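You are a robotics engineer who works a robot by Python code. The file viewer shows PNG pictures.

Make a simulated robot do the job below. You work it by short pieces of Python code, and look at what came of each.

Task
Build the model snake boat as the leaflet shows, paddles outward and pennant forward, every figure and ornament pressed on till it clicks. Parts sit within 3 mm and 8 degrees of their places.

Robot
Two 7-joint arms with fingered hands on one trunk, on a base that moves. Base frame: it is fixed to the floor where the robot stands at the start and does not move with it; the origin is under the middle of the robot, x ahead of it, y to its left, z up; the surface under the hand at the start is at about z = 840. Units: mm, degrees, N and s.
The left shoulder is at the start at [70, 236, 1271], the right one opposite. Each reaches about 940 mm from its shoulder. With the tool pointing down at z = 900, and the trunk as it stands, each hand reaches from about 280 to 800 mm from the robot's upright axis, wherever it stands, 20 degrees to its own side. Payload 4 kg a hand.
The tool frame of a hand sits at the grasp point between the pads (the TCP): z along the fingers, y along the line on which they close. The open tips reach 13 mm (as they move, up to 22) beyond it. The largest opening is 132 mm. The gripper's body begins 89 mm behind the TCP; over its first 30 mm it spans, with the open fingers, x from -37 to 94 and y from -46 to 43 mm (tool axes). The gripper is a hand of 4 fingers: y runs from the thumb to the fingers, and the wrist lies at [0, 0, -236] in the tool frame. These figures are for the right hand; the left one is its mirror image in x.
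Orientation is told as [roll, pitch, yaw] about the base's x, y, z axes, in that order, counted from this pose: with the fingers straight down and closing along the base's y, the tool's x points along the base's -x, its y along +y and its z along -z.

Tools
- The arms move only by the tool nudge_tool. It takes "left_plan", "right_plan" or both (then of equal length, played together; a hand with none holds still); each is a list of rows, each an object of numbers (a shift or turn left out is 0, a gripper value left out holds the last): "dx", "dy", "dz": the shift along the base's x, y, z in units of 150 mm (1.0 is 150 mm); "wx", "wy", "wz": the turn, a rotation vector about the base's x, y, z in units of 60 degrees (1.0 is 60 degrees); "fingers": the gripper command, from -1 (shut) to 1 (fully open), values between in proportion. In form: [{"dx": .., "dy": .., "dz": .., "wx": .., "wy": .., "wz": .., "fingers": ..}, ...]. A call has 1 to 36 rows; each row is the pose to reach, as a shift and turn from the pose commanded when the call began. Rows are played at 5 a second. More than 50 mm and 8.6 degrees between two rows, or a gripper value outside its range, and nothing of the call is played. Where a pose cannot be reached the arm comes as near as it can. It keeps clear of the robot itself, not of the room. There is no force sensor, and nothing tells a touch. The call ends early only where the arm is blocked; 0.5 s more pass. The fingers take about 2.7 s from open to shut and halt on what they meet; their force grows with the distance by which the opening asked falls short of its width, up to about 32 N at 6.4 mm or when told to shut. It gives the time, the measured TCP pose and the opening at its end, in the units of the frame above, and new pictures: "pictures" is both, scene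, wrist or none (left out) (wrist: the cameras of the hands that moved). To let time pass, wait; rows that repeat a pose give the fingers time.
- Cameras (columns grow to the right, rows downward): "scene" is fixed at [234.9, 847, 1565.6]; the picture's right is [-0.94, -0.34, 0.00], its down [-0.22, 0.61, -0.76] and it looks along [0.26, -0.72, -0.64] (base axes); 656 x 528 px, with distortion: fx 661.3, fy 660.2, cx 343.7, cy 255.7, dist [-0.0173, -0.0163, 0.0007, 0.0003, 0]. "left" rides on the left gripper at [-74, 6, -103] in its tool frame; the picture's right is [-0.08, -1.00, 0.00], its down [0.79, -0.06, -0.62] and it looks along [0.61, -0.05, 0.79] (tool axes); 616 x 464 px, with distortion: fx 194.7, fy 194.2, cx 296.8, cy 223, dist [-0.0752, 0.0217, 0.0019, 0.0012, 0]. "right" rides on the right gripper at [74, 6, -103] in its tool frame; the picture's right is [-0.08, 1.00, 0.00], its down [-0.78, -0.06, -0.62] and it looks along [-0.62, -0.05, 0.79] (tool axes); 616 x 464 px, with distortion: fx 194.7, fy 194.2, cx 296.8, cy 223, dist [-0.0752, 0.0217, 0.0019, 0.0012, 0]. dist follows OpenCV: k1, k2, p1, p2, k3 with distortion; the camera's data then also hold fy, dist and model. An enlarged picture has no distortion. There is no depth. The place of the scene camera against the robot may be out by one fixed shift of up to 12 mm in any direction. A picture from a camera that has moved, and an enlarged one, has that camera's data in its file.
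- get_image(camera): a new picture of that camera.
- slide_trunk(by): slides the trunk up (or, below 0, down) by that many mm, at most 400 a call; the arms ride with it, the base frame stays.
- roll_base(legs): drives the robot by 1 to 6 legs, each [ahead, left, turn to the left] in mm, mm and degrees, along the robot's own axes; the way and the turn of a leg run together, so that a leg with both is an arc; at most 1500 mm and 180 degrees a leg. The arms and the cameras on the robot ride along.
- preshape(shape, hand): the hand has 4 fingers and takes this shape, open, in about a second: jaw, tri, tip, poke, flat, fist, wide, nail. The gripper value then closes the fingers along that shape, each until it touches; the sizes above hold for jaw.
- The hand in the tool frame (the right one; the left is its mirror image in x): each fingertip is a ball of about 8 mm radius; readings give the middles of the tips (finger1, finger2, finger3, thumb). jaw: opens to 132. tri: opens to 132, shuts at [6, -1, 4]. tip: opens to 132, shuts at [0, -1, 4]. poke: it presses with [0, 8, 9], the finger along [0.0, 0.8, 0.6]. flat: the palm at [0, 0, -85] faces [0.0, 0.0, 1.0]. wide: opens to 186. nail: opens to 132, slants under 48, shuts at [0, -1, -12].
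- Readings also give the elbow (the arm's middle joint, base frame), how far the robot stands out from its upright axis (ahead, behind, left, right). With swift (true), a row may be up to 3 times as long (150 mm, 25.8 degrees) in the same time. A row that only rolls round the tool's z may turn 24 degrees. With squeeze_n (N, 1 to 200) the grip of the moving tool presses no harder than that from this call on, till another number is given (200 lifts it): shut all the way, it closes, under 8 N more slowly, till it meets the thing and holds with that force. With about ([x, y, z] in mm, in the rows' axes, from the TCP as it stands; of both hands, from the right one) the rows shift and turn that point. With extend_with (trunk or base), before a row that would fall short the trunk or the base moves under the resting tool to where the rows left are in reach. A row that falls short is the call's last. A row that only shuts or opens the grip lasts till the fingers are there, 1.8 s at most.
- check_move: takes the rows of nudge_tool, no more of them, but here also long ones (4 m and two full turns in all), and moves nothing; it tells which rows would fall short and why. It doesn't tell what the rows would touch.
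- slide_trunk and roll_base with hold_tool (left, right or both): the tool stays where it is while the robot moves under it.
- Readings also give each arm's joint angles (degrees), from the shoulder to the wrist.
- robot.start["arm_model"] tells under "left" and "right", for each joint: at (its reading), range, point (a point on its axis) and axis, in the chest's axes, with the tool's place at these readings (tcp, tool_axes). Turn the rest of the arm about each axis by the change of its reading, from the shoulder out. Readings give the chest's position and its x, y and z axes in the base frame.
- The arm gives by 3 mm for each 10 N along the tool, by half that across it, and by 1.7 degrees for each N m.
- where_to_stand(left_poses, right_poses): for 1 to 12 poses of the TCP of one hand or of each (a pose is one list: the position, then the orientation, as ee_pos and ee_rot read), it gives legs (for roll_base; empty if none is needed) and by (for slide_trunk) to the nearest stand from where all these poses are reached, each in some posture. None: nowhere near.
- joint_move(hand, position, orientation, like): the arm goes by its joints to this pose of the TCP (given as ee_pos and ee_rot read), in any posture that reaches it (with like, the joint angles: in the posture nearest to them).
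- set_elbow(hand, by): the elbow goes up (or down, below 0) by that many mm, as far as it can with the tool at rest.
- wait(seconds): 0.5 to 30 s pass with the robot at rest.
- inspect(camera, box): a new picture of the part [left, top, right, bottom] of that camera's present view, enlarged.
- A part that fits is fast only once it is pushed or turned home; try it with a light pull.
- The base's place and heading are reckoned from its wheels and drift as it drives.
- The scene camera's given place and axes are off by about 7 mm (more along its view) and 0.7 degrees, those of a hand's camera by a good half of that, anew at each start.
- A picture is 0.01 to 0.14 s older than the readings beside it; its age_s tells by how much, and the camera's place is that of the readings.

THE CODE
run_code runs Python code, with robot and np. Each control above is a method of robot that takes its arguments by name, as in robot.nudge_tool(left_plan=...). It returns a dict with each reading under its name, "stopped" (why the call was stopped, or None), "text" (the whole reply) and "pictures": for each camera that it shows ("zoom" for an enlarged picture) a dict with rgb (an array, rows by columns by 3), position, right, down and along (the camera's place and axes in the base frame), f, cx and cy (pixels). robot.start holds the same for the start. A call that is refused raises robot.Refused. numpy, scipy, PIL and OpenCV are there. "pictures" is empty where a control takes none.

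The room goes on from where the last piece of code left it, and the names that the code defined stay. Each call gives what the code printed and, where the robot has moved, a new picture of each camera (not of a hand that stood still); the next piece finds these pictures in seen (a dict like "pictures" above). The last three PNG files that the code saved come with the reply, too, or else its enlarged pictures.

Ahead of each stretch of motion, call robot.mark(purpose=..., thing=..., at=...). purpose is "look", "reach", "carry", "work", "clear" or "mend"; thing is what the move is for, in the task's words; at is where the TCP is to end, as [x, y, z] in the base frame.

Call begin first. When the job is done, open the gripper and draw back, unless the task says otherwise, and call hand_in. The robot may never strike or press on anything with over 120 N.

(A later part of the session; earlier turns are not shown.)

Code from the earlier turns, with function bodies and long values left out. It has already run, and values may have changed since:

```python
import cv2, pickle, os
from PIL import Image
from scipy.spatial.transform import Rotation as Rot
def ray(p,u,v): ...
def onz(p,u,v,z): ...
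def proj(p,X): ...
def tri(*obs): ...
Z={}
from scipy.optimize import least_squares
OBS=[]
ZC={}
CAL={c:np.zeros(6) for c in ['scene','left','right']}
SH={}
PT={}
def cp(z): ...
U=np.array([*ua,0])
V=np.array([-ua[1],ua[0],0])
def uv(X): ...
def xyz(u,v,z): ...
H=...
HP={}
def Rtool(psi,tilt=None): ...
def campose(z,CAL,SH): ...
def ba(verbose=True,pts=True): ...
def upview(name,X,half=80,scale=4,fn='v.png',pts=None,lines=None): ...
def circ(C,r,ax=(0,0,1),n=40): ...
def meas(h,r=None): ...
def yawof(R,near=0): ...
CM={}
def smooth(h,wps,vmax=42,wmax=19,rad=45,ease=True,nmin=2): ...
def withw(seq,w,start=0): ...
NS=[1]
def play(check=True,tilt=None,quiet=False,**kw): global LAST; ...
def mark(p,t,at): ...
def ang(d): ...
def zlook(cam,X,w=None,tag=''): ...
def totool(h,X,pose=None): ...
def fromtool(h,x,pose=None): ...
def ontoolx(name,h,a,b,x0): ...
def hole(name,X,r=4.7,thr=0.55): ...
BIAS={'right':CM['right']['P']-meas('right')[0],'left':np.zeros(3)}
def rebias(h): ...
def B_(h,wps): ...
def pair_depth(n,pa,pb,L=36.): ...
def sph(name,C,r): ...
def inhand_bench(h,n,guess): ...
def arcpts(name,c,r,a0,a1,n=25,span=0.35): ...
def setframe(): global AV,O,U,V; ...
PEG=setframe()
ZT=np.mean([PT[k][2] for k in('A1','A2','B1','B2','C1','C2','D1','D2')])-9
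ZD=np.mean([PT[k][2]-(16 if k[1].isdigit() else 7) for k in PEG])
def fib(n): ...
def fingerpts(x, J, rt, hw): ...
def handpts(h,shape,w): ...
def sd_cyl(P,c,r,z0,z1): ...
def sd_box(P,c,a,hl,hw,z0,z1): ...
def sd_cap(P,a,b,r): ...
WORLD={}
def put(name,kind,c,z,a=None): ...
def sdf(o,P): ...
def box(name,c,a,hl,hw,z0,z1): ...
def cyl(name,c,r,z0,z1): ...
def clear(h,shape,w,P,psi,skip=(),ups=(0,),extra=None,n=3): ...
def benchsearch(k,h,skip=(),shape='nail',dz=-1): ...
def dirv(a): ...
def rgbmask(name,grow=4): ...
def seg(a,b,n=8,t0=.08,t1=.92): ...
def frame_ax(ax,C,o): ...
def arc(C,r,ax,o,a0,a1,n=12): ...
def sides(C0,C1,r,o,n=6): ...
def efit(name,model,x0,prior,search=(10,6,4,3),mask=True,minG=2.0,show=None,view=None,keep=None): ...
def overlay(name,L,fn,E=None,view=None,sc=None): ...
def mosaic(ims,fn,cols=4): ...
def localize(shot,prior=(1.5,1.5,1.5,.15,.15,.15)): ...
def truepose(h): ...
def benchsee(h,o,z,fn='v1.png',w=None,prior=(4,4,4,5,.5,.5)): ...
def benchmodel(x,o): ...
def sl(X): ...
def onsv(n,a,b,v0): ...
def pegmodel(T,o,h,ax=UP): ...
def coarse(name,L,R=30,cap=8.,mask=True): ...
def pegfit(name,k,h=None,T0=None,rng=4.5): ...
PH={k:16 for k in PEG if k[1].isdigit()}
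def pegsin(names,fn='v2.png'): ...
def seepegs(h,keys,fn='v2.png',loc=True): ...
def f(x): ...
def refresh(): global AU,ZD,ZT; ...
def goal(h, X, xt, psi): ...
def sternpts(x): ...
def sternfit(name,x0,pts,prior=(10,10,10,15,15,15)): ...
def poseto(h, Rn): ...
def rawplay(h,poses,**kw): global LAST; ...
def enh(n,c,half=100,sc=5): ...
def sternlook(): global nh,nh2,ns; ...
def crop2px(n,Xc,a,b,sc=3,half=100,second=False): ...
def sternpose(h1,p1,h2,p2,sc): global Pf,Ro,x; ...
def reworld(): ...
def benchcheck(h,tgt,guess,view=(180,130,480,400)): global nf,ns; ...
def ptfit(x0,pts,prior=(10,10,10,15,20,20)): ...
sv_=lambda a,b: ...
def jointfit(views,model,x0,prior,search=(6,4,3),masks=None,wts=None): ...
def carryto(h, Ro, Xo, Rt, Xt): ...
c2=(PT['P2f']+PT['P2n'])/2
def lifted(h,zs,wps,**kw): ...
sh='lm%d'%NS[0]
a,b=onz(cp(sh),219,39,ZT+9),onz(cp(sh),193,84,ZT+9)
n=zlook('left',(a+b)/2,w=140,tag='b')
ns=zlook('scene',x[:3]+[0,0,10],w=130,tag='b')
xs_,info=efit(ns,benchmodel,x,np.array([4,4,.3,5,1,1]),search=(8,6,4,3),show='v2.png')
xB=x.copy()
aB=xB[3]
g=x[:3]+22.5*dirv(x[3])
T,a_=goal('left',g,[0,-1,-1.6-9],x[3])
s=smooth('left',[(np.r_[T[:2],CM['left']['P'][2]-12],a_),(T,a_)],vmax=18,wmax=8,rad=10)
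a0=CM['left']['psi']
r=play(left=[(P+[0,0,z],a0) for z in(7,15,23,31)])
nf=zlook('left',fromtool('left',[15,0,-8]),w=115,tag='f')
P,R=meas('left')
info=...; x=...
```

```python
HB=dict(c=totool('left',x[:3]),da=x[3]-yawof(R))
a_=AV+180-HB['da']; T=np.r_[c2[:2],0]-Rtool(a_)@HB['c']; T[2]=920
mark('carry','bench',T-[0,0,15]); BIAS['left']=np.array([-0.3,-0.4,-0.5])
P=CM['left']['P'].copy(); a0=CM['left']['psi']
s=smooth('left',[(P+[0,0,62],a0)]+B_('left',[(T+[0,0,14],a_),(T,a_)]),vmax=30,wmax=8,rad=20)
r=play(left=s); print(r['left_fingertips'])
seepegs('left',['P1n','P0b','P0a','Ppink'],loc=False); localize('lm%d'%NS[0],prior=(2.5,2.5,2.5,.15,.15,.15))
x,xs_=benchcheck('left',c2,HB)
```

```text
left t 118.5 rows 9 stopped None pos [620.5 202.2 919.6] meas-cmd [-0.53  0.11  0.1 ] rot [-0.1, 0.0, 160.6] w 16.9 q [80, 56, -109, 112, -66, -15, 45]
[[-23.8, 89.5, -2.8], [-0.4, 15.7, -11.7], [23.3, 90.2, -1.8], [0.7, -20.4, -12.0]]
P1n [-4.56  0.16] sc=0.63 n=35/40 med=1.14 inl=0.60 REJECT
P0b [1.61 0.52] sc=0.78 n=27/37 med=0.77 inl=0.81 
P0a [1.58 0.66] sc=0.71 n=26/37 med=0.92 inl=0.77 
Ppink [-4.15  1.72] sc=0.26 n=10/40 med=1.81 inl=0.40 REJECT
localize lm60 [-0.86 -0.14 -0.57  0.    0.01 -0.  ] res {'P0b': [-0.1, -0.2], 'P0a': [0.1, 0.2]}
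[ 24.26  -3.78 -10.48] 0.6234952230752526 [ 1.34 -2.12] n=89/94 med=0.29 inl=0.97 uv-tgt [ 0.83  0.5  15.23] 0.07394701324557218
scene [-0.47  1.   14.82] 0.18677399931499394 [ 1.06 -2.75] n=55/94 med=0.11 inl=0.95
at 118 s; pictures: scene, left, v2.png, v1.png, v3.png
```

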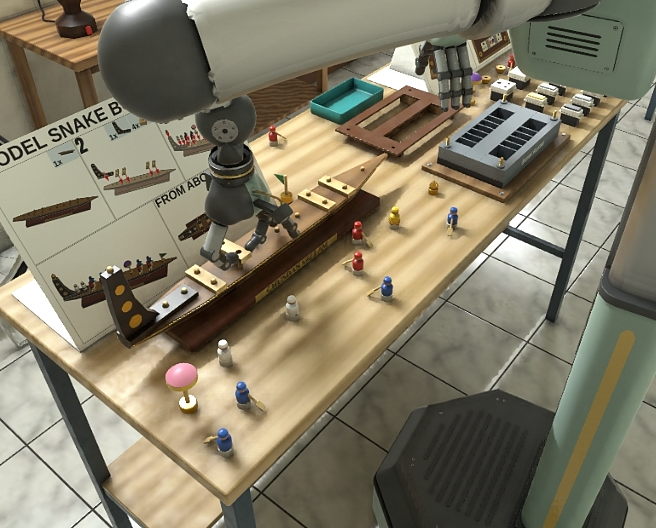

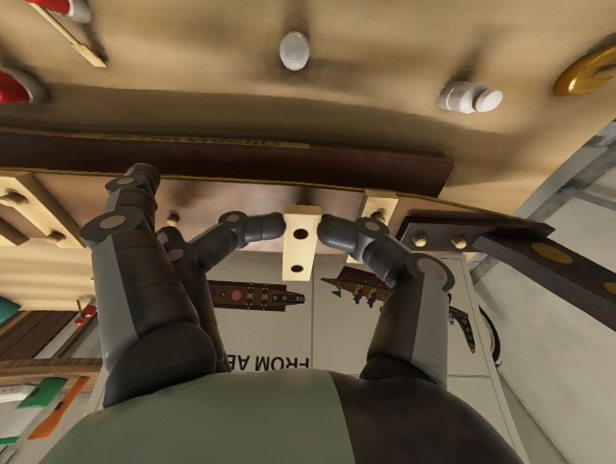

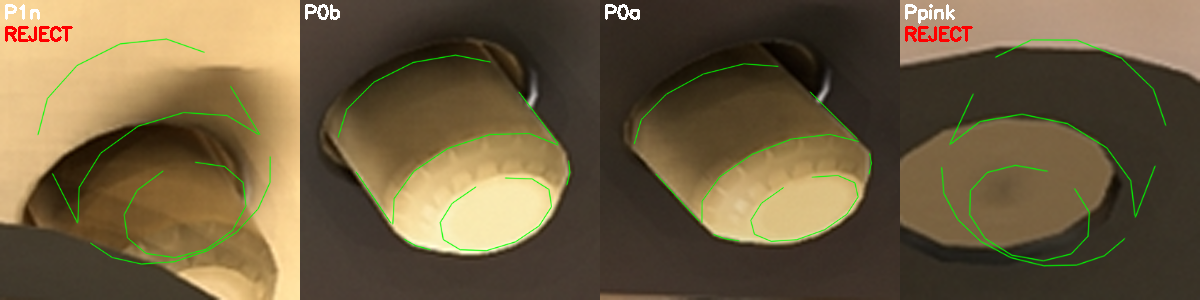

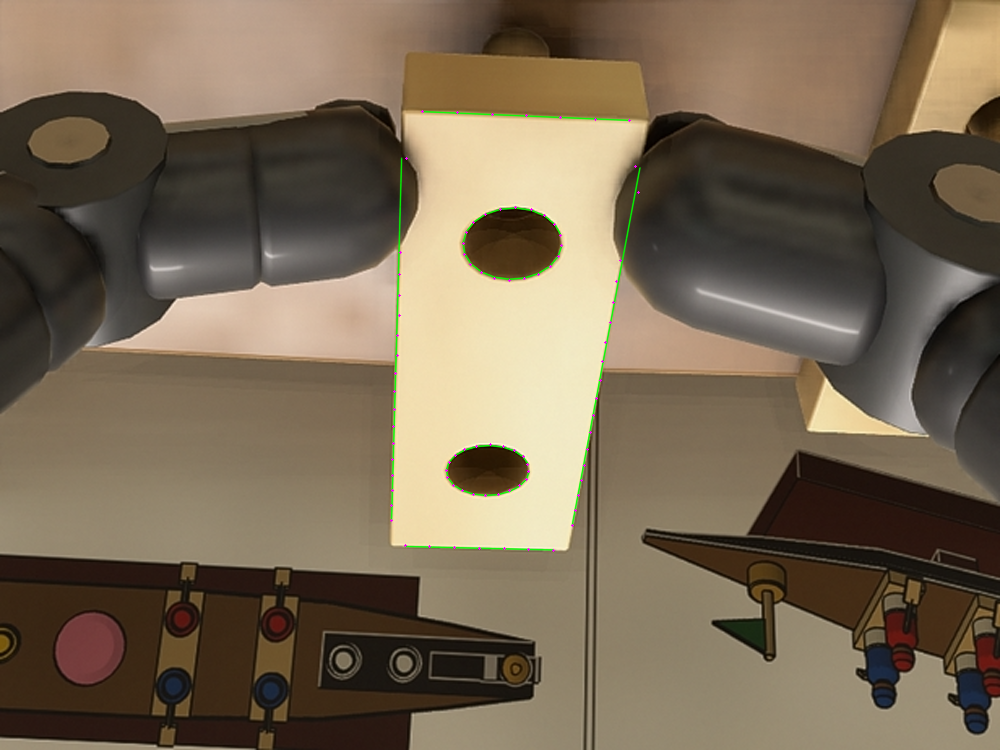

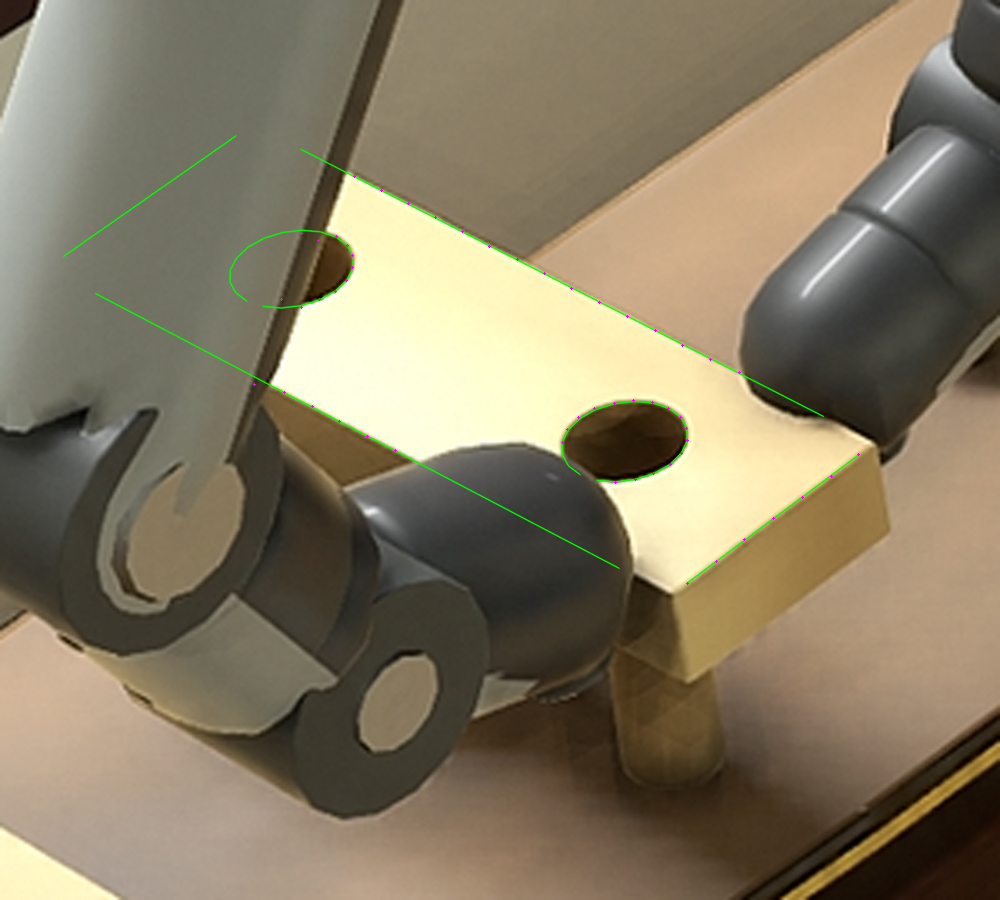

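```python
PHs=dict(PH); 
for k in PEG: PH[k]=16 if k[1].isdigit() else 7
pegsin([('s22',k) for k in('P0a','P0b','P1f','P1n','P2f','P2n')]+[('s23',k) for k in('Ppink','Pyel','Ppur','P3f','P3n','P4f')]+[('s24','P4n'),('s24','P4f'),('s11','Ppen')],fn=None)
OBS[:]=[(z,k,u_,v_,(0.6 if z in('s22','s23','s24') and k in PEG else s_)) for z,k,u_,v_,s_ in OBS if not(z in('s11','s12') and k in PEG and k!='Ppen')]
pegsin([('rm13z'+k,k) for k in('Ppen','P3n','P3f','Ppur','Pyel')],fn=None)
PH.update(PHs)
ba(pts=False); refresh()
for k in PEG: print(k,uv(PT[k]))
```

```text
P0a [ 0.53 -0.22] sc=0.90 n=41/41 med=0.41 inl=0.83 
P0b [ 0.51 -0.26] sc=0.92 n=38/41 med=0.48 inl=0.87 
P1f [ 0.57 -0.38] sc=0.91 n=40/41 med=0.33 inl=0.93 
P1n [ 0.37 -0.45] sc=0.92 n=40/41 med=0.42 inl=0.95 
P2f [ 0.18 -0.48] sc=0.88 n=39/41 med=0.39 inl=0.95 
P2n [ 0.34 -0.55] sc=0.89 n=39/41 med=0.37 inl=0.90 
Ppink [ 0.41 -0.53] sc=0.92 n=36/37 med=0.36 inl=0.92 
Pyel [ 0.29 -0.43] sc=0.89 n=36/37 med=0.32 inl=0.97 
Ppur [ 0.3  -0.42] sc=0.86 n=36/37 med=0.33 inl=0.92 
P3f [ 0.18 -0.57] sc=0.81 n=41/41 med=0.52 inl=0.85 
P3n [ 0.49 -0.73] sc=0.84 n=41/41 med=0.43 inl=0.80 
P4f [ 0.4  -0.62] sc=0.83 n=41/41 med=0.44 inl=0.90 
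P4n [ 0.25 -0.97] sc=0.75 n=35/41 med=0.56 inl=0.71 
P4f [ 0.34 -0.85] sc=0.81 n=41/41 med=0.41 inl=0.88 
Ppen [ 0.56 -1.07] sc=0.81 n=33/37 med=0.30 inl=0.91 
Ppen [-0.14  0.1 ] sc=0.85 n=39/40 med=0.49 inl=0.85 
P3n [-0.05  0.02] sc=0.83 n=44/44 med=0.37 inl=0.84 
P3f [-0.23 -0.04] sc=0.94 n=43/44 med=0.71 inl=0.84 
Ppur [-0.01  0.01] sc=0.88 n=38/40 med=0.38 inl=0.76 
Pyel [0.07 0.08] sc=0.88 n=37/37 med=0.56 inl=0.73 
cost 51.2 490
scene [ -4.42   6.97 -13.08  -0.58   0.39  -0.18] +- [2.01 2.39 1.5  0.12 0.11 0.1 ]
left [ 0.54 -1.03  1.26 -0.31 -0.34 -0.13] +- [0.44 0.37 0.48 0.1  0.09 0.09]
right [-1.03 -0.64 -0.43 -0.07 -0.    0.04] +- [0.43 0.37 0.52 0.13 0.11 0.1 ]
g0 [ 1.07 -1.25  0.12 -0.01 -0.01  0.16] +- [1.26 1.52 0.46 0.05 0.05 0.11]
l0 [-0.24 -0.14  0.1  -0.02  0.03 -0.01]
l1 [ 0.07 -0.12  2.09 -0.04  0.   -0.03]
lm26 [ 0.29  0.4  -0.01  0.04 -0.03  0.04]
lm27 [-0.11 -0.03  0.36  0.01  0.02  0.09]
lm31 [ 0.67  0.56 -1.27  0.03 -0.03  0.02]
lm32 [ 0.78  0.69 -1.79  0.03 -0.04 -0.02]
lm35 [-0.17 -1.    0.87 -0.04  0.01 -0.01]
lm37 [ 0.23 -0.07  1.5  -0.01 -0.01 -0.  ]
lm43 [-0.6  -0.39 -0.02 -0.02  0.03 -0.01]
lm46 [-1.64 -1.19  0.3  -0.02  0.04 -0.03]
lm49 [-0.46 -0.95  0.25 -0.02 -0.01 -0.06]
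lm55 [ 0.77 -0.1  -0.54  0.03 -0.02 -0.01]
lm60 [-0.56  0.04 -0.57 -0.01  0.04  0.01]
r0 [ 0.26  0.12  0.28 -0.03 -0.03 -0.01]
r1 [ 0.14  0.06 -0.51 -0.01 -0.02 -0.09]
rm13 [ 0.52  0.12 -0.64 -0.04  0.02  0.1 ]
rm2 [ 0.95  0.22  0.19  0.01 -0.04 -0.01]
rm21 [-0.13  0.59 -0.36  0.04  0.01 -0.02]
rm8 [-0.81  0.31 -0.01  0.02  0.04  0.02]
rm9 [-0.23  0.43  0.09  0.02  0.01  0.01]
ZT 841.3409158103111 ZD 898.3011058714802 [611.   103.82   0.  ] -18.854755175207412
Ppen [230.14  -0.21 904.84]
P4f [155.36  18.12 913.84]
P4n [155.23 -17.95 914.15]
P3f [100.18  18.05 913.81]
P3n [100.09 -17.91 914.01]
Ppur [ 50.08   0.04 905.16]
Pyel [ -0.01  -0.01 905.31]
Ppink [-50.11  -0.15 905.47]
P2f [-99.96  18.19 914.3 ]
P2n [-100.11  -18.04  914.5 ]
P1f [-154.99   18.1   914.42]
P1n [-155.24  -18.13  914.83]
P0b [-195.11   -0.05  914.79]
P0a [-230.04   -0.04  914.79]
at 118 s; pictures: none, as the robot has not moved
```

```python
def edges(p,im,M,L,s_,minG=1.8):
    Hh,W=im.shape[:2]; q=[np.atleast_2d(proj(p,l)) for l in L]; tg=np.vstack([np.gradient(a,axis=0) for a in q]); q=np.vstack(q)
    nr=np.c_[-tg[:,1],tg[:,0]]; nr/=np.linalg.norm(nr,axis=1)[:,None]+1e-9
    t=np.arange(-s_-1,s_+1.01,.5); G=(q[:,None]+nr[:,None]*t[None,:,None]).astype(np.float32)
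    v=cv2.remap(im,G[...,0],G[...,1],cv2.INTER_LINEAR,borderMode=cv2.BORDER_REPLICATE); g=np.linalg.norm(np.gradient(v,.5,axis=1),axis=2)
    gw=g*np.exp(-.5*(t/s_)**2); k=np.clip(gw[:,1:-1].argmax(1)+1,1,len(t)-2); i=np.arange(len(q))
    den=g[i,k-1]-2*g[i,k]+g[i,k+1]; off=t[k]+.5*np.clip(.5*(g[i,k-1]-g[i,k+1])/np.where(den<-1e-6,den,-1e9),-1,1)
    E=q+nr*off[:,None]; ok=(g[i,k]>minG)&(abs(off)<s_+.3)&(q[:,0]>4)&(q[:,0]<W-5)&(q[:,1]>4)&(q[:,1]<Hh-5)
    ok&=~M[np.clip(q[:,1].astype(int),0,Hh-1),np.clip(q[:,0].astype(int),0,W-1)]
    return E,nr,ok
def jfit(views,model,x0,prior,shot=None,search=(8,5,3,3),masks=None,sprior=(2,2,2,.12,.12,.12),static=(),w=0.6):
    # object pose from several views; the hand's pose correction is solved with it, tied by the pegs seen from that hand
    x0=np.array(x0,float); n=len(x0); y=np.r_[x0,SH.get(shot,np.zeros(6))]; ims={v:cv2.GaussianBlur(Z[v]['rgb'].astype(np.float32),(0,0),0.9) for v in list(views)+[s[0] for s in static]}
    Ms={v:((masks or {}).get(v) if (masks or {}).get(v) is not None else rgbmask(v)) for v in ims}
    obs=[o for o in OBS if shot and ZC[o[0]][1]==shot and o[1] in PT]
    cam=lambda v,y:campose(v,CAL,{**SH,shot:y[n:]}) if shot else cp(v)
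    for S_ in search:
        D=[]
        for v in views:
            p=cam(v,y); D.append((v,None)+edges(p,ims[v],Ms[v],model(y[:n],p['position']),max(2,S_*(.6 if v[0]=='s' else 1))))
        for v,L in static: D.append((v,np.vstack(L))+edges(cam(v,y),ims[v],Ms[v],L,S_,1.))
        def f(y):
            r=[]; C={v:cam(v,y) for v in set(ims)|{o[0] for o in obs}}
            for v,L,E,nr,ok in D:
                p=C[v]; X=L if L is not None else np.vstack(model(y[:n],p['position'])); r.append(((proj(p,X)-E)*nr).sum(1)[ok]*(w if v[0]!='s' else 1))
            r+=[(proj(C[z],PT[k])-[u_,v_])/sg*2 for z,k,u_,v_,sg in obs]
            return np.r_[np.concatenate(r),(y[:n]-x0)/prior,y[n:]/sprior]
        s=least_squares(f,y,loss='cauchy',f_scale=max(.9,S_/4),x_scale=np.minimum(np.r_[prior,sprior],1.)); y=s.x
    if shot: SH[shot]=y[n:]
    j=0; info=[]
    for v,L,E,nr,ok in D:
        r=s.fun[j:j+ok.sum()]/(w if v[0]!='s' else 1); j+=ok.sum(); info.append('%s n=%d/%d med=%.2f'%(v,ok.sum(),len(ok),np.median(abs(r)) if len(r) else -1))
    if obs: info.append('pegs '+str(np.round(s.fun[j:j+2*len(obs)]*.75,1)))
    return y[:n],' | '.join(info)+' shot '+str(y[n:])
c2=(PT['P2f']+PT['P2n'])/2; sh=ZC[nf][1]
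x,info=jfit([nf,ns],benchmodel,x,np.array([3,3,3,5,8,8.]),shot=sh); print(uv(x[:3])-uv(c2),x[3]-ang(PT['P2n']-PT['P2f']),x[4:],info)
Pf,Ro=sternpts(x); Rt=Rot.from_euler('ZYX',[ang(PT['P2n']-PT['P2f']),x[5],x[4]],degrees=True).as_matrix()
T,Rc=carryto('left',Ro,Pf(0,0,-8),Rt,c2+[0,0,1]); print(T-CM['left']['P'])
r=rawplay('left',[(T+[0,0,3.5],Rc),(T+[0,0,1.5],Rc),(T-[0,0,2],Rc),(T-[0,0,5],Rc),(T-[0,0,7.5],Rc)])
nf=zlook('left',fromtool('left',HB['c']),w=130,tag='f'); ns=zlook('scene',c2+[0,0,5])
```

```text
[-0.17  1.45 13.98] 0.46408581735943244 [ 1.02 -2.52] lm60zf n=88/94 med=0.32 | sm60z n=54/94 med=0.15 | pegs [-0.7  0.1  0.4 -0.1] shot [ 0.47  0.   -1.53  0.23  0.08  0.08]
[-1.01  0.52 -4.98]
left t 119.9 stopped None pos [620.8, 202.1, 907.4] meas-cmd [ 0.78 -0.51  0.38] rot [-0.1, 0.2, 160.0] w 16.9
at 120 s; pictures: scene, left, 410_zoom.png, 412_zoom.png
```

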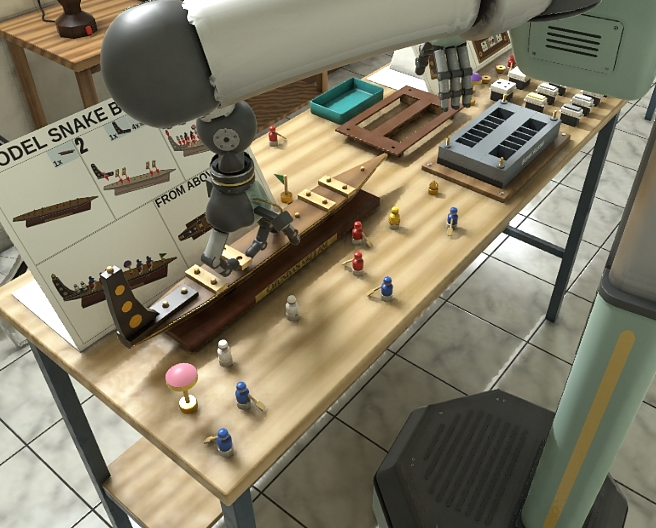

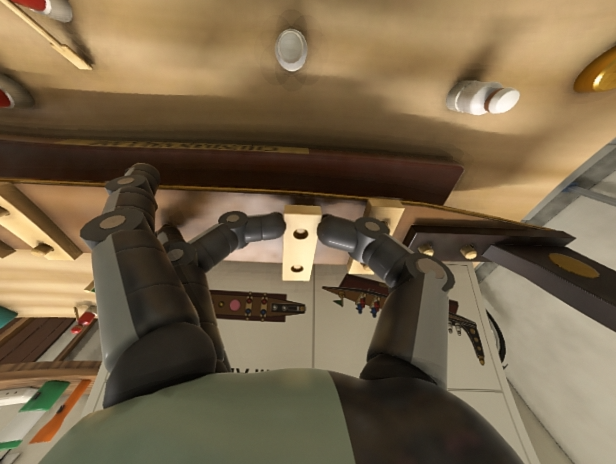

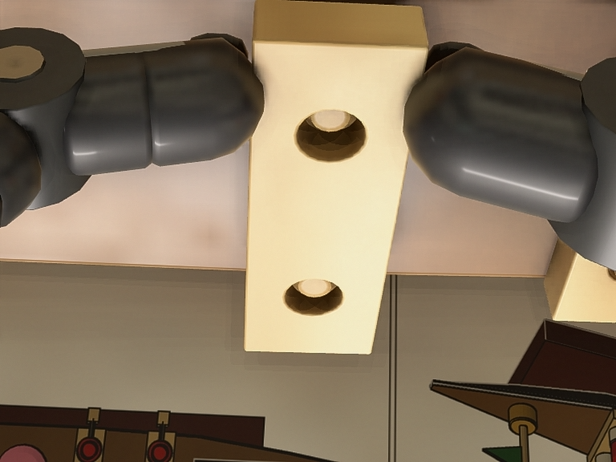

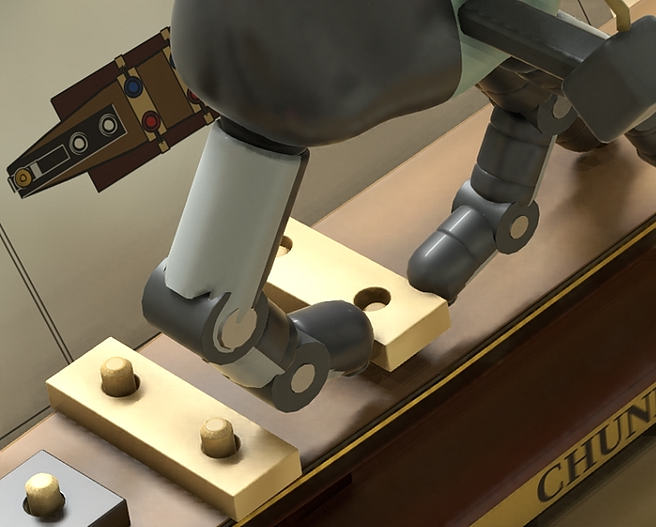

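```python
P=CM['left']['P'].copy(); a_=CM['left']['psi']
mark('clear','bench',P+[0,0,30])
r=rawplay('left',[(P,Rc,33),(P+[0,0,10],Rc,33),(P+[0,0,28],Rc,33)],squeeze_n=200)
put('B','bench',c2,ZD,AV); PH.update(P2n=7,P2f=7)
def reheads():
    for k,o in H.items():
        if k in WORLD or k=='pentop':
            X,e=tri(*[(cp(z),a,b) for z,a,b in o]); HP[k]=X; kk='pen' if k=='pentop' else k
            if WORLD[kk]['z']<880: WORLD[kk]['c']=X[:2].copy(); WORLD[kk]['z']=ZT
reheads(); reworld(); put('A','bench',xyz(-155,0,0),ZD,AV)
for k in PEG: cyl(k,PT[k],4,ZD,PT[k][2])
c=np.r_[WORLD['W2']['c'],0]; aW=165.
print(clear('left','tip',34,c+[0,0,ZT+28],aW,skip=('W2',)))
mark('reach','white helmsman',c+[0,0,ZT+28])
s=smooth('left',B_('left',[(c+[0,0,935],aW)]),vmax=34,wmax=8)
r=play(left=s,tilt=[0,0,0])
r=robot.preshape(shape='tip',hand='left'); LAST=r; NS[0]+=1
s=smooth('left',B_('left',[(c+[0,0,905],aW)]),vmax=4.5)
r=play(left=withw(s,34)); print(r['left_fingertips'])
nf=zlook('left',c+[0,0,ZT+22],tag='f'); ns=zlook('scene',c+[0,0,ZT+22]); n2=zlook('scene',xyz(-130,0,905),tag='b')
```

```text
left t 122.0 stopped None pos [619.8, 203.7, 934.7] meas-cmd [-0.22  1.09 -0.32] rot [-0.2, 0.3, 160.1] w 33.4
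[(24.8, 'R1'), (28.9, 'plinth'), (35.7, 'hull')]
left t 123.5 rows 5 stopped None pos [535.1 224.4 932.8] meas-cmd [-0.62  0.67 -1.7 ] rot [-0.1, 0.1, 165.1] w 33.4 q [80, 65, -111, 129, -68, -22, 56]
left t 126.7 rows 9 stopped None pos [536.3 224.6 903.2] meas-cmd [ 0.58  0.87 -1.3 ] rot [-0.1, 0.1, 165.1] w 32.1 q [78, 63, -114, 125, -63, -24, 52]
[[-23.2, 102.4, -10.9], [0.2, 13.9, 1.9], [22.4, 101.2, -10.6], [0.5, -27.2, 3.0]]
at 127 s; pictures: scene, left, 421_zoom.png, 423_zoom.png, 424_zoom.png
```

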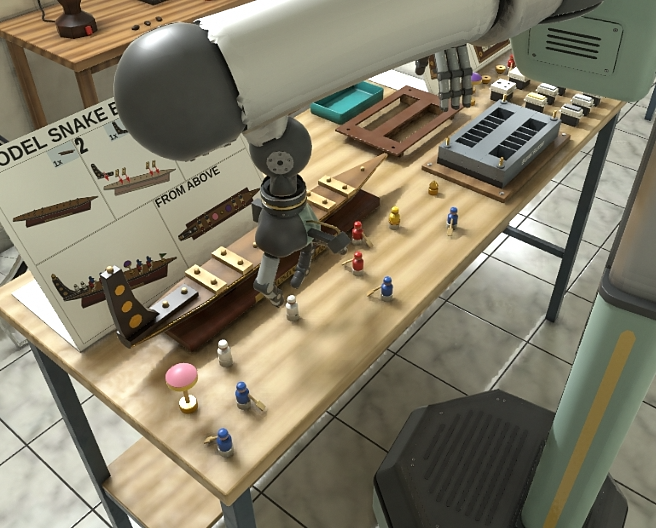

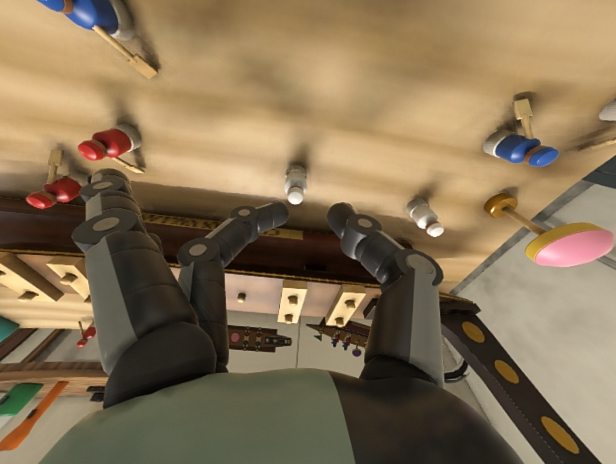

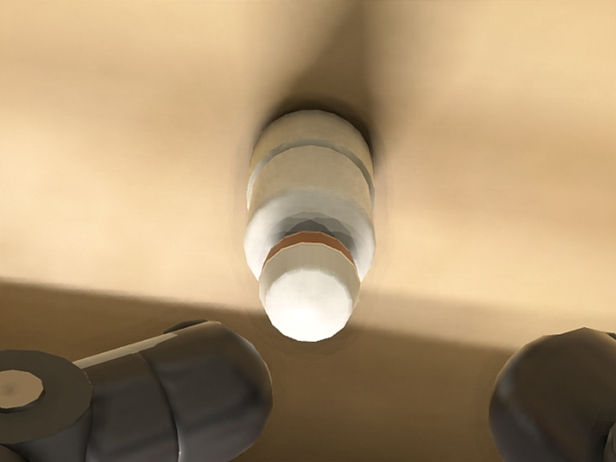

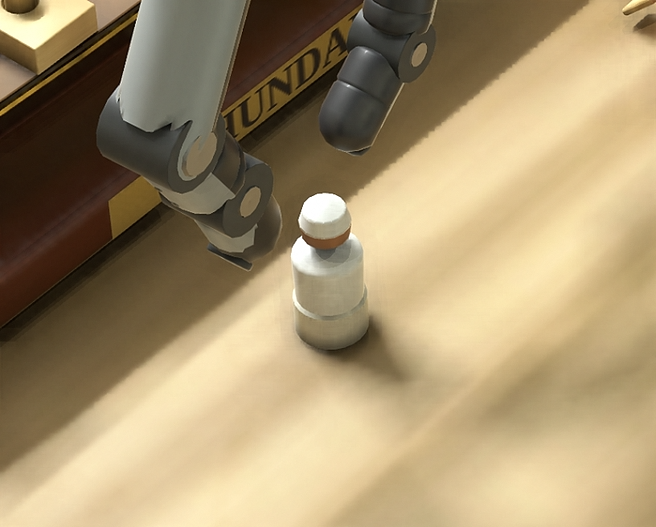

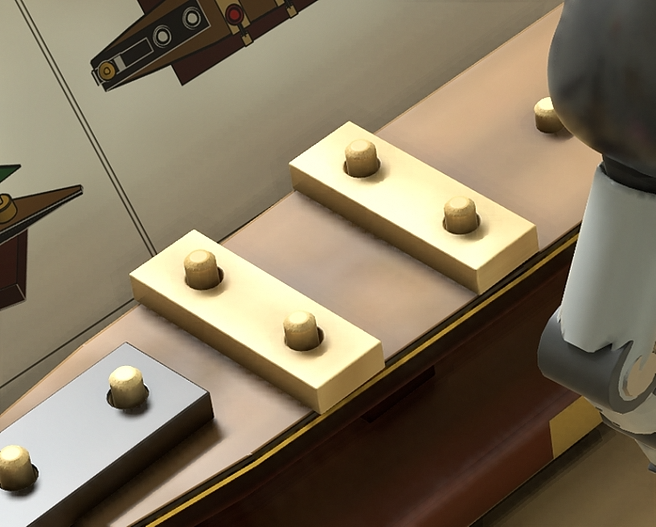

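```python
nf2=zlook('left',fromtool('left',[0,0,5]),w=150,tag='g')
overlay(nf2,[sph(nf2,fromtool('left',t),r_) for t,r_ in zip(([0,13.9,1.9],[0,24.7,5],[0,-27.2,3]),(7.5,7.5,9.8))],'v1.png')
upview(ns,c+[0,0,ZT+22],100,5,'v2.png')
```

```text
at 127 s; pictures: v1.png, v2.png
```

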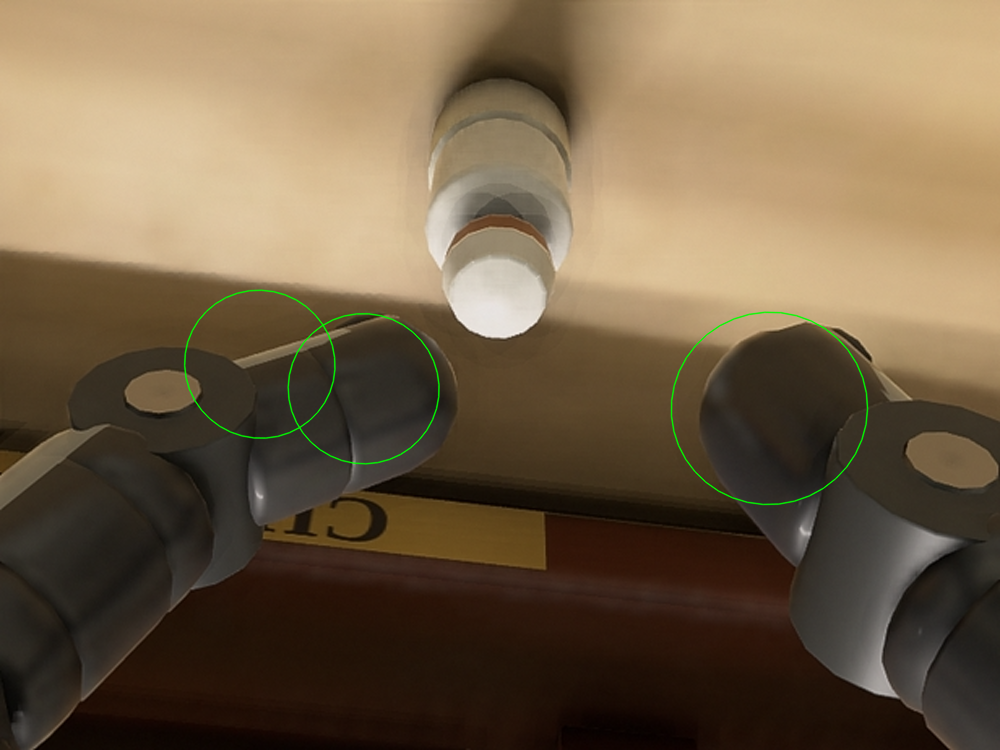

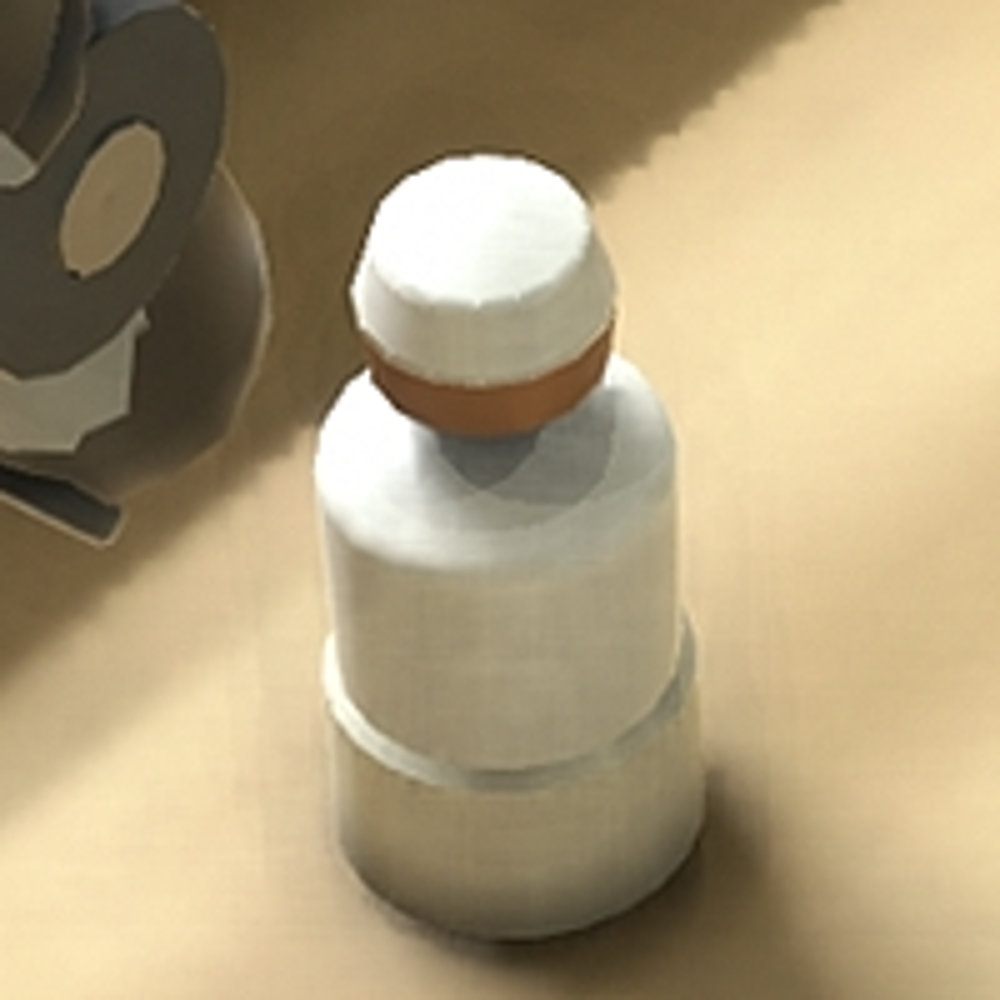

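```python
r=play(left=[(CM['left']['P'],CM['left']['psi'],38)]); print(r['left_fingertips'])
FIG=dict(rb=9.5,hb=12.,rt=9.,ht=27.,rh=6.5,hh=38.,r2=5.5,h2=42.5)
def axis(x): a=np.array([np.radians(x[3]),np.radians(x[4]),1.]); return a/np.linalg.norm(a)
def figmodel(x,o,F=None):
    F=F or FIG; B=x[:3]; ax=axis(x); P=lambda z:B+ax*z
    return [arc(P(0),F['rb'],ax,o,-80,80,16)]+sides(P(0),P(F['hb']),F['rb'],o,5)+[arc(P(F['hb']),F['rt']+.2,ax,o,-70,70,10)]+sides(P(F['hb']+2),P(F['ht']-1),F['rt'],o,5)+[arc(P(F['hh']),F['rh'],ax,o,-100,100,14),arc(P(F['h2']),F['r2'],ax,o,0,340,18)]
nf=zlook('left',c+[0,0,ZT+22],tag='f'); ns=zlook('scene',c+[0,0,ZT+22]); sh=ZC[nf][1]
p=cp(ns); im,(l,t)=upview(ns,c+[0,0,ZT+22],100,5,None)
# heights read off the scene picture
def zof(a,b,r_):
    o,d=ray(p,(a+.5)/5-.5+l,(b+.5)/5-.5+t); e=o-np.r_[c[:2],o[2]]; e/=np.linalg.norm(e); q=np.r_[c[:2],0]+e*r_; return (o+d*((q-o)@e)/(d@e))[2]-ZT
for n_,a,b,r_ in [('base bottom',525,940,9.5),('base top',512,788,9.5),('torso foot',512,770,9),('shoulder',500,568,9),('cap low',487,384,6.5),('cap top rim',482,303,5.6),('far rim',480,154,-5.6)]: print(n_,round(zof(a,b,r_),1))
sc=np.linalg.norm(proj(p,c+[0,0,ZT+20]+p['right'])-proj(p,c+[0,0,ZT+20]))*5; print(np.array([372,360,263,222])/sc/2)
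```

```text
left t 127.4 rows 1 stopped None pos [536.3 224.6 903.3] meas-cmd [ 0.58  0.87 -1.2 ] rot [-0.1, 0.1, 165.1] w 37.6 q [78, 63, -114, 125, -63, -24, 52]
[[-23.0, 101.5, -9.9], [0.0, 26.9, 4.8], [23.1, 102.8, -12.9], [0.1, -29.4, 3.5]]
base bottom 0.2
base top 11.2
torso foot 12.0
shoulder 26.4
cap low 36.9
cap top rim 41.6
far rim 41.0
[9.38 9.07 6.63 5.6 ]
at 127 s; pictures: scene, left, 430_zoom.png, 432_zoom.png
```

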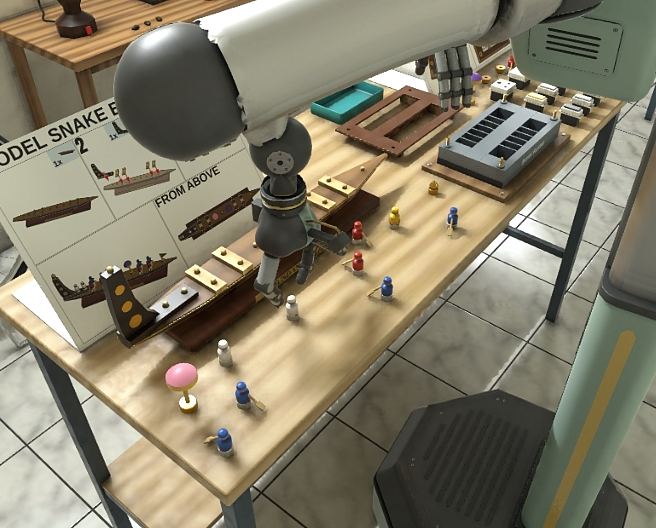

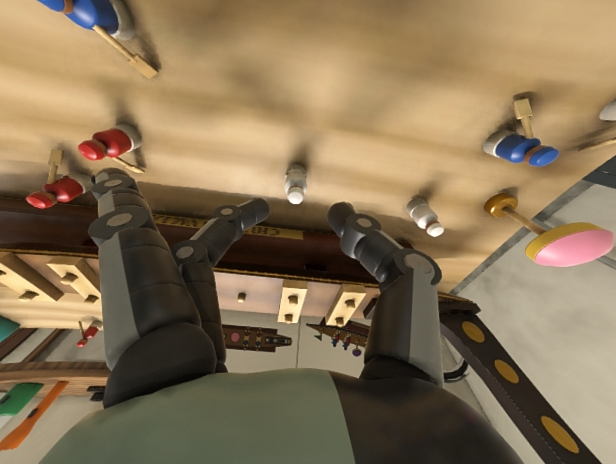

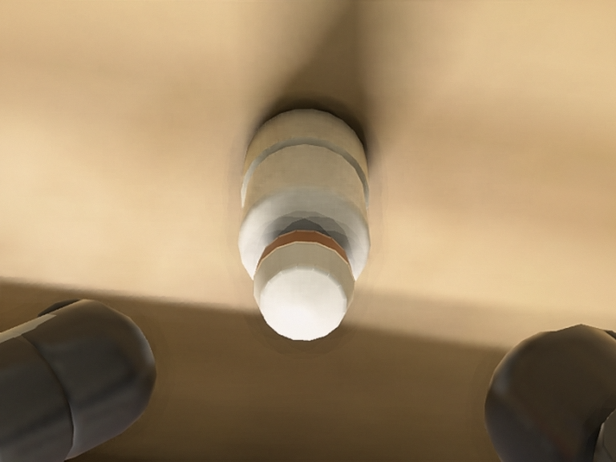

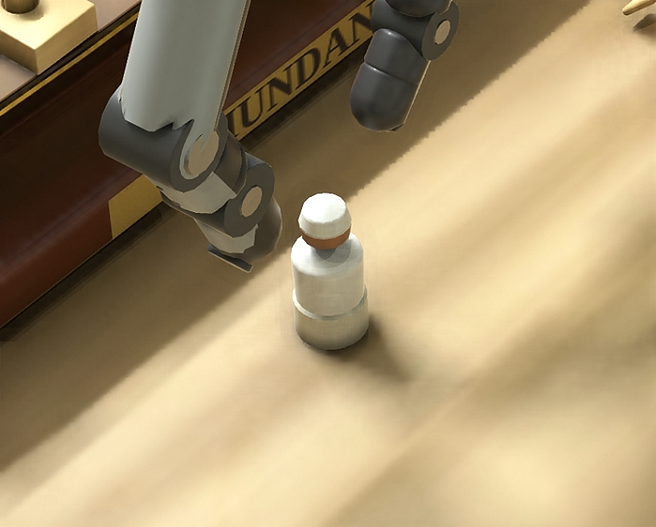

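```python
FIG=dict(rb=9.45,hb=11.8,rt=9.,ht=26.,rh=6.6,hh=37.,r2=5.55,h2=41.3)
def handmask(name,h,grow=3):
    # dark, unsaturated pixels: the fingers
    im=cv2.GaussianBlur(Z[name]['rgb'],(0,0),1.5).astype(int); mx=im.max(2); mn=im.min(2)
    m=((mx-mn<16+0.06*mx)&(mx<105)).astype(np.uint8); m=cv2.morphologyEx(m,cv2.MORPH_OPEN,np.ones((15,15) if name[0]!='s' else (9,9),np.uint8))
    return cv2.dilate(m,np.ones((2*grow+1,2*grow+1),np.uint8))>0
def figshow(views,L,fn='v1.png',X=None,size=500):
    ims=[]
    for v in views:
        p=cp(v); l=L(p['position']); q=proj(p,np.vstack(l)); cc=(q.min(0)+q.max(0))/2; hw=(q.max(0)-q.min(0)).max()/2*1.35+10
        big=cv2.copyMakeBorder(Z[v]['rgb'],400,400,400,400,cv2.BORDER_CONSTANT); x0,y0=int(cc[0]-hw),int(cc[1]-hw); n=int(2*hw); sc=size/n
        im=cv2.resize(big[y0+400:y0+400+n,x0+400:x0+400+n],(size,size),interpolation=cv2.INTER_CUBIC)
        for a in l: cv2.polylines(im,[np.round(((np.atleast_2d(proj(p,a))-[x0,y0]+.5)*sc-.5)*16).astype(np.int32)],False,(0,255,0),1,cv2.LINE_AA,4)
        ims.append(im)
    Image.fromarray(np.hstack(ims)).save(fn)
ks=list(FIG); 
xx,info=jfit([nf,ns],lambda x,o:figmodel(x,o,dict(zip(ks,x[5:]))),np.r_[c[:2],ZT,0,0,[FIG[k] for k in ks]],np.array([3,3,.2,.05,.05,.3,1,.3,.01,.3,1,.3,1]),shot=sh,search=(12,8,5,3,3),masks={v:handmask(v,'left') for v in(nf,ns)}); print(xx,info)
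FIG=dict(zip(ks,xx[5:])); x=xx[:5]; figshow([nf,ns],lambda o:figmodel(x,o),size=600)
```

```text
[536.18 223.87 841.33   0.01   0.01   9.39  11.94   8.73  26.     6.58  36.46   5.34  40.95] lm66zf n=76/78 med=0.60 | sm66z n=77/78 med=0.34 shot [-0.34 -0.01  0.99  0.03  0.06 -0.  ]
at 127 s; pictures: v1.png
```

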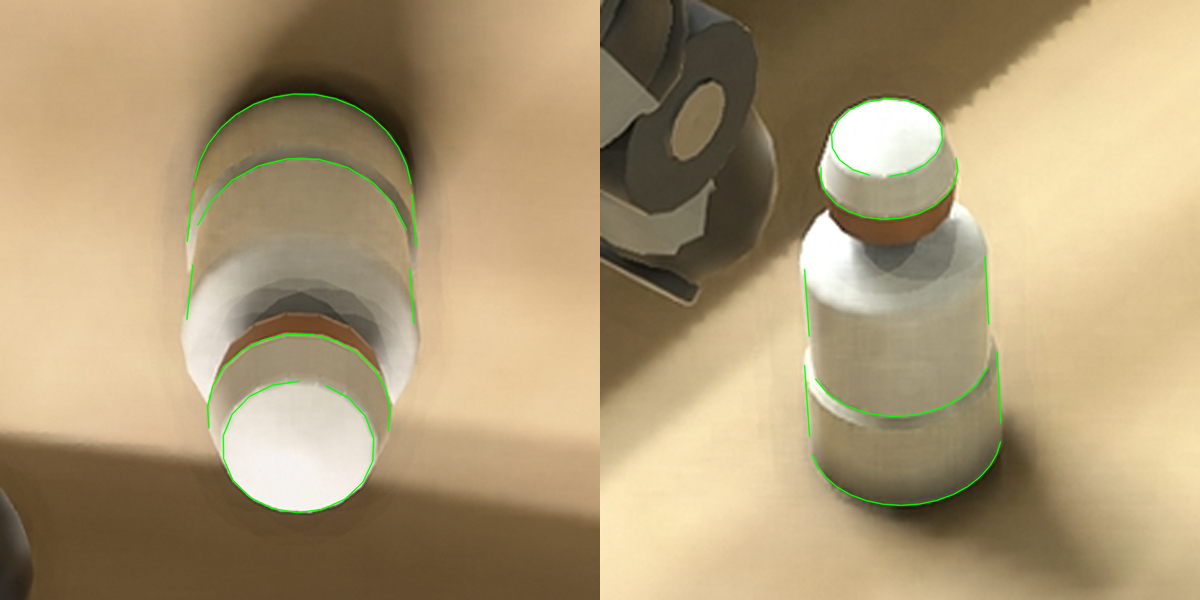

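```python
T,a_=goal('left',x[:3]+[0,0,20],[0,-1,4.3],aW); print(T-CM['left']['P'])
s=smooth('left',[(np.r_[T[:2],CM['left']['P'][2]-8],a_),(T,a_)],vmax=15,wmax=8,rad=6)
r=play(left=withw(s,32)); r=play(left=[(T,a_,0)],squeeze_n=10); print(r['left_fingertips'])
def figsee(h,x0,prior=(3,3,2,6,6),fn='v1.png',scene=True,search=(14,9,5,3,3),model=None,zc=20,**kw):
    global nf,ns
    model=model or figmodel
    nf=zlook(h,x0[:3]+[0,0,zc],tag='f'); ns=zlook('scene',x0[:3]+[0,0,zc]); sh=ZC[nf][1]; vs=[nf,ns] if scene else [nf]
    x,info=jfit(vs,model,x0,np.array(prior,float),shot=sh,search=search,masks={v:handmask(v,h) for v in vs},**kw); print(info)
    figshow([nf,ns],lambda o:model(x,o),fn,size=600); pose=truepose(h)
    print('base',uv(x[:3]),'tilt uv',np.degrees([axis(x)@U,axis(x)@V]),'in tool',totool(h,x[:3],pose),'axis',np.degrees((axis(x)@pose[1])[:2]))
    return x
x=figsee('left',x)
```

```text
[  0.06  -1.74 -38.58]
left t 128.9 rows 5 stopped None pos [536.7 223.2 864.6] meas-cmd [ 0.92  1.2  -1.32] rot [-0.1, 0.1, 165.1] w 31.9 q [72, 61, -115, 120, -58, -27, 48]
left t 130.2 rows 1 stopped None pos [536.6 223.3 864.9] meas-cmd [ 0.82  1.3  -1.02] rot [-0.1, 0.1, 165.1] w 14.8 q [72, 61, -115, 120, -58, -27, 48]
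[[-23.1, 98.4, -9.0], [-0.3, 14.2, 5.4], [22.8, 99.6, -8.5], [-0.4, -17.4, 3.4]]
lm68zf n=69/78 med=0.49 | sm68z n=58/78 med=0.23 shot [ 0.62 -0.41 -0.13 -0.03  0.05 -0.  ]
base [ -90.67 -109.37  841.47] tilt uv [-0.76  0.06] in tool [-0.89 -1.97 23.24] axis [ 0.17 -0.81]
at 130 s; pictures: scene, left, v1.png
```

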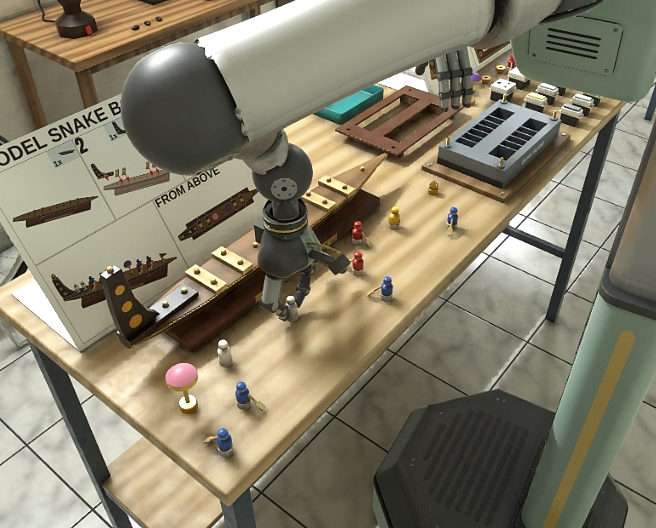

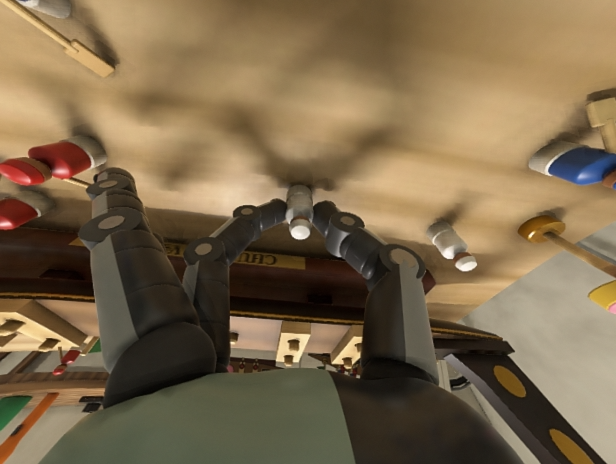

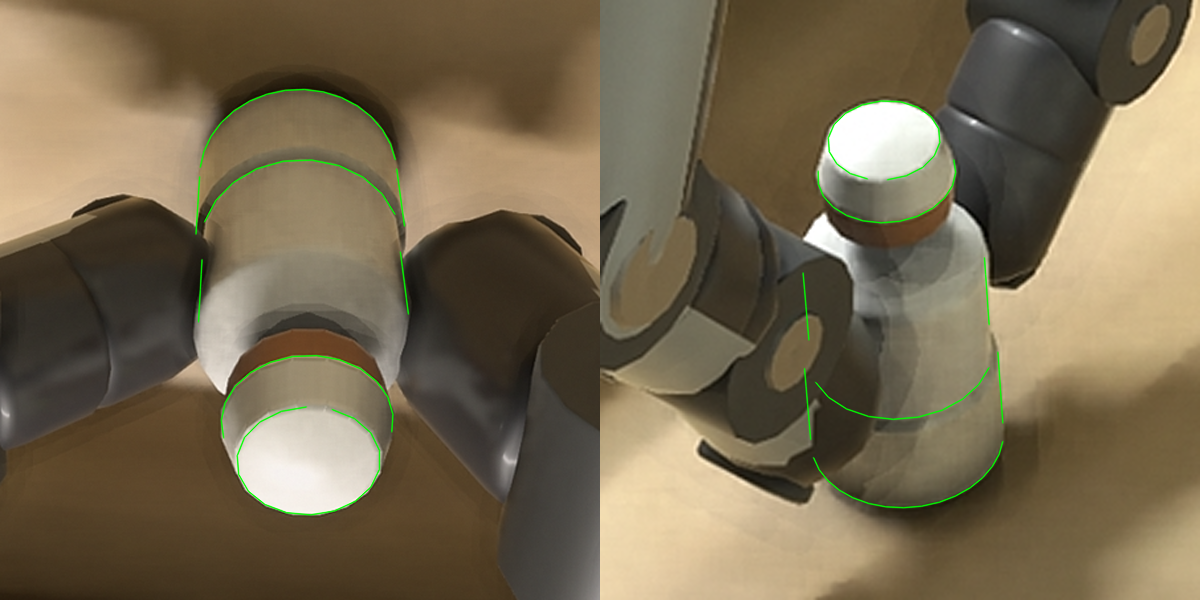

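```python
def inhand(h,x):
    pose=truepose(h); return dict(p=totool(h,x[:3],pose),ax=axis(x)@pose[1])
def figguess(h,HF,pose=None):
    P,R=pose or meas(h); a=R@HF['ax']; return np.r_[fromtool(h,HF['p'],(P,R)),np.degrees(a[:2]/a[2])]
def figpts(HF):
    return np.vstack([circ(HF['p']+HF['ax']*z,9.5,HF['ax'],12) for z in(0,12)])
def pathclear(h,s,w,skip,HF=None,shape='tip'):
    out=[clear(h,shape,w,q[0],q[1],skip=skip,extra=figpts(HF) if HF else None,n=1)[0] for q in s]; print('clearance',out); return min(out)[0]
HF=inhand('left',x); psi=253.
def hover(h,HF,peg,psi,gap=5):
    return PT[peg]+[0,0,gap]-Rtool(psi)@HF['p']
T=hover('left',HF,'P0a',psi); P=CM['left']['P'].copy(); a0=CM['left']['psi']; BIAS['left']=np.array([-0.8,-0.9,0.8])
s=lifted('left',(8,),[(P+[0,0,100],a0+4)]+B_('left',[(T+[0,0,20],psi),(T,psi)]),vmax=34,wmax=8.3,rad=25)
mark('carry','white helmsman',T-[0,0,12])
if pathclear('left',s,18,('W2','P0a'),HF)>3:
    r=play(left=s); print(r['left_fingertips'])
    seepegs('left',['P0b','P1n','P1f','P2n'],loc=False); localize('lm%d'%NS[0],prior=(2,2,2,.15,.15,.15))
    x=figsee('left',figguess('left',HF,truepose('left')))
```

```text
clearance [(24.3, 'R1'), (27.0, 'R1'), (44.0, 'hull'), (65.8, 'hull'), (67.6, 'B'), (59.8, 'B'), (53.1, 'A'), (44.2, 'A'), (38.5, 'A'), (33.5, 'P1n'), (33.1, 'P1n'), (30.3, 'P0b'), (27.5, 'P0b'), (28.1, 'P0b'), (17.4, 'stern'), (9.9, 'stern')]
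left t 133.9 rows 16 stopped None pos [687.1 322.6 944.4] meas-cmd [0.46 1.69 0.57] rot [0.3, 0.2, -107.0] w 14.6 q [82, 66, -104, 99, -69, -7, 114]
[[-23.2, 78.2, 2.5], [-0.3, 14.2, 5.4], [23.0, 79.0, 3.9], [-0.4, -17.4, 3.4]]
P0b [-0.34 -1.62] sc=0.68 n=28/40 med=1.63 inl=0.50 REJECT
P1n [ 0.02 -0.38] sc=0.91 n=38/40 med=0.75 inl=0.74 
P1f [-0.67 -0.08] sc=0.91 n=38/40 med=0.89 inl=0.84 
P2n [ 1.16 -0.27] sc=0.29 n=0/40 med=-1.00 inl=0.00 REJECT
localize lm69 [ 0.49  0.22  2.43  0.   -0.   -0.02] res {'P1n': [0.4, 0.4], 'P1f': [-0.4, -0.3]}
lm69zf n=41/78 med=0.57 | sm69z n=36/78 med=0.31 | pegs [ 0.2  0.5 -1.  -0.3] shot [ 0.5   0.27  2.27 -0.02  0.02 -0.02]
base [-232.36    0.89  920.4 ] tilt uv [-0.14 -0.82] in tool [ 0.29 -0.93 26.24] axis [ 0.35 -0.52]
at 134 s; pictures: scene, left, v2.png, v1.png
```

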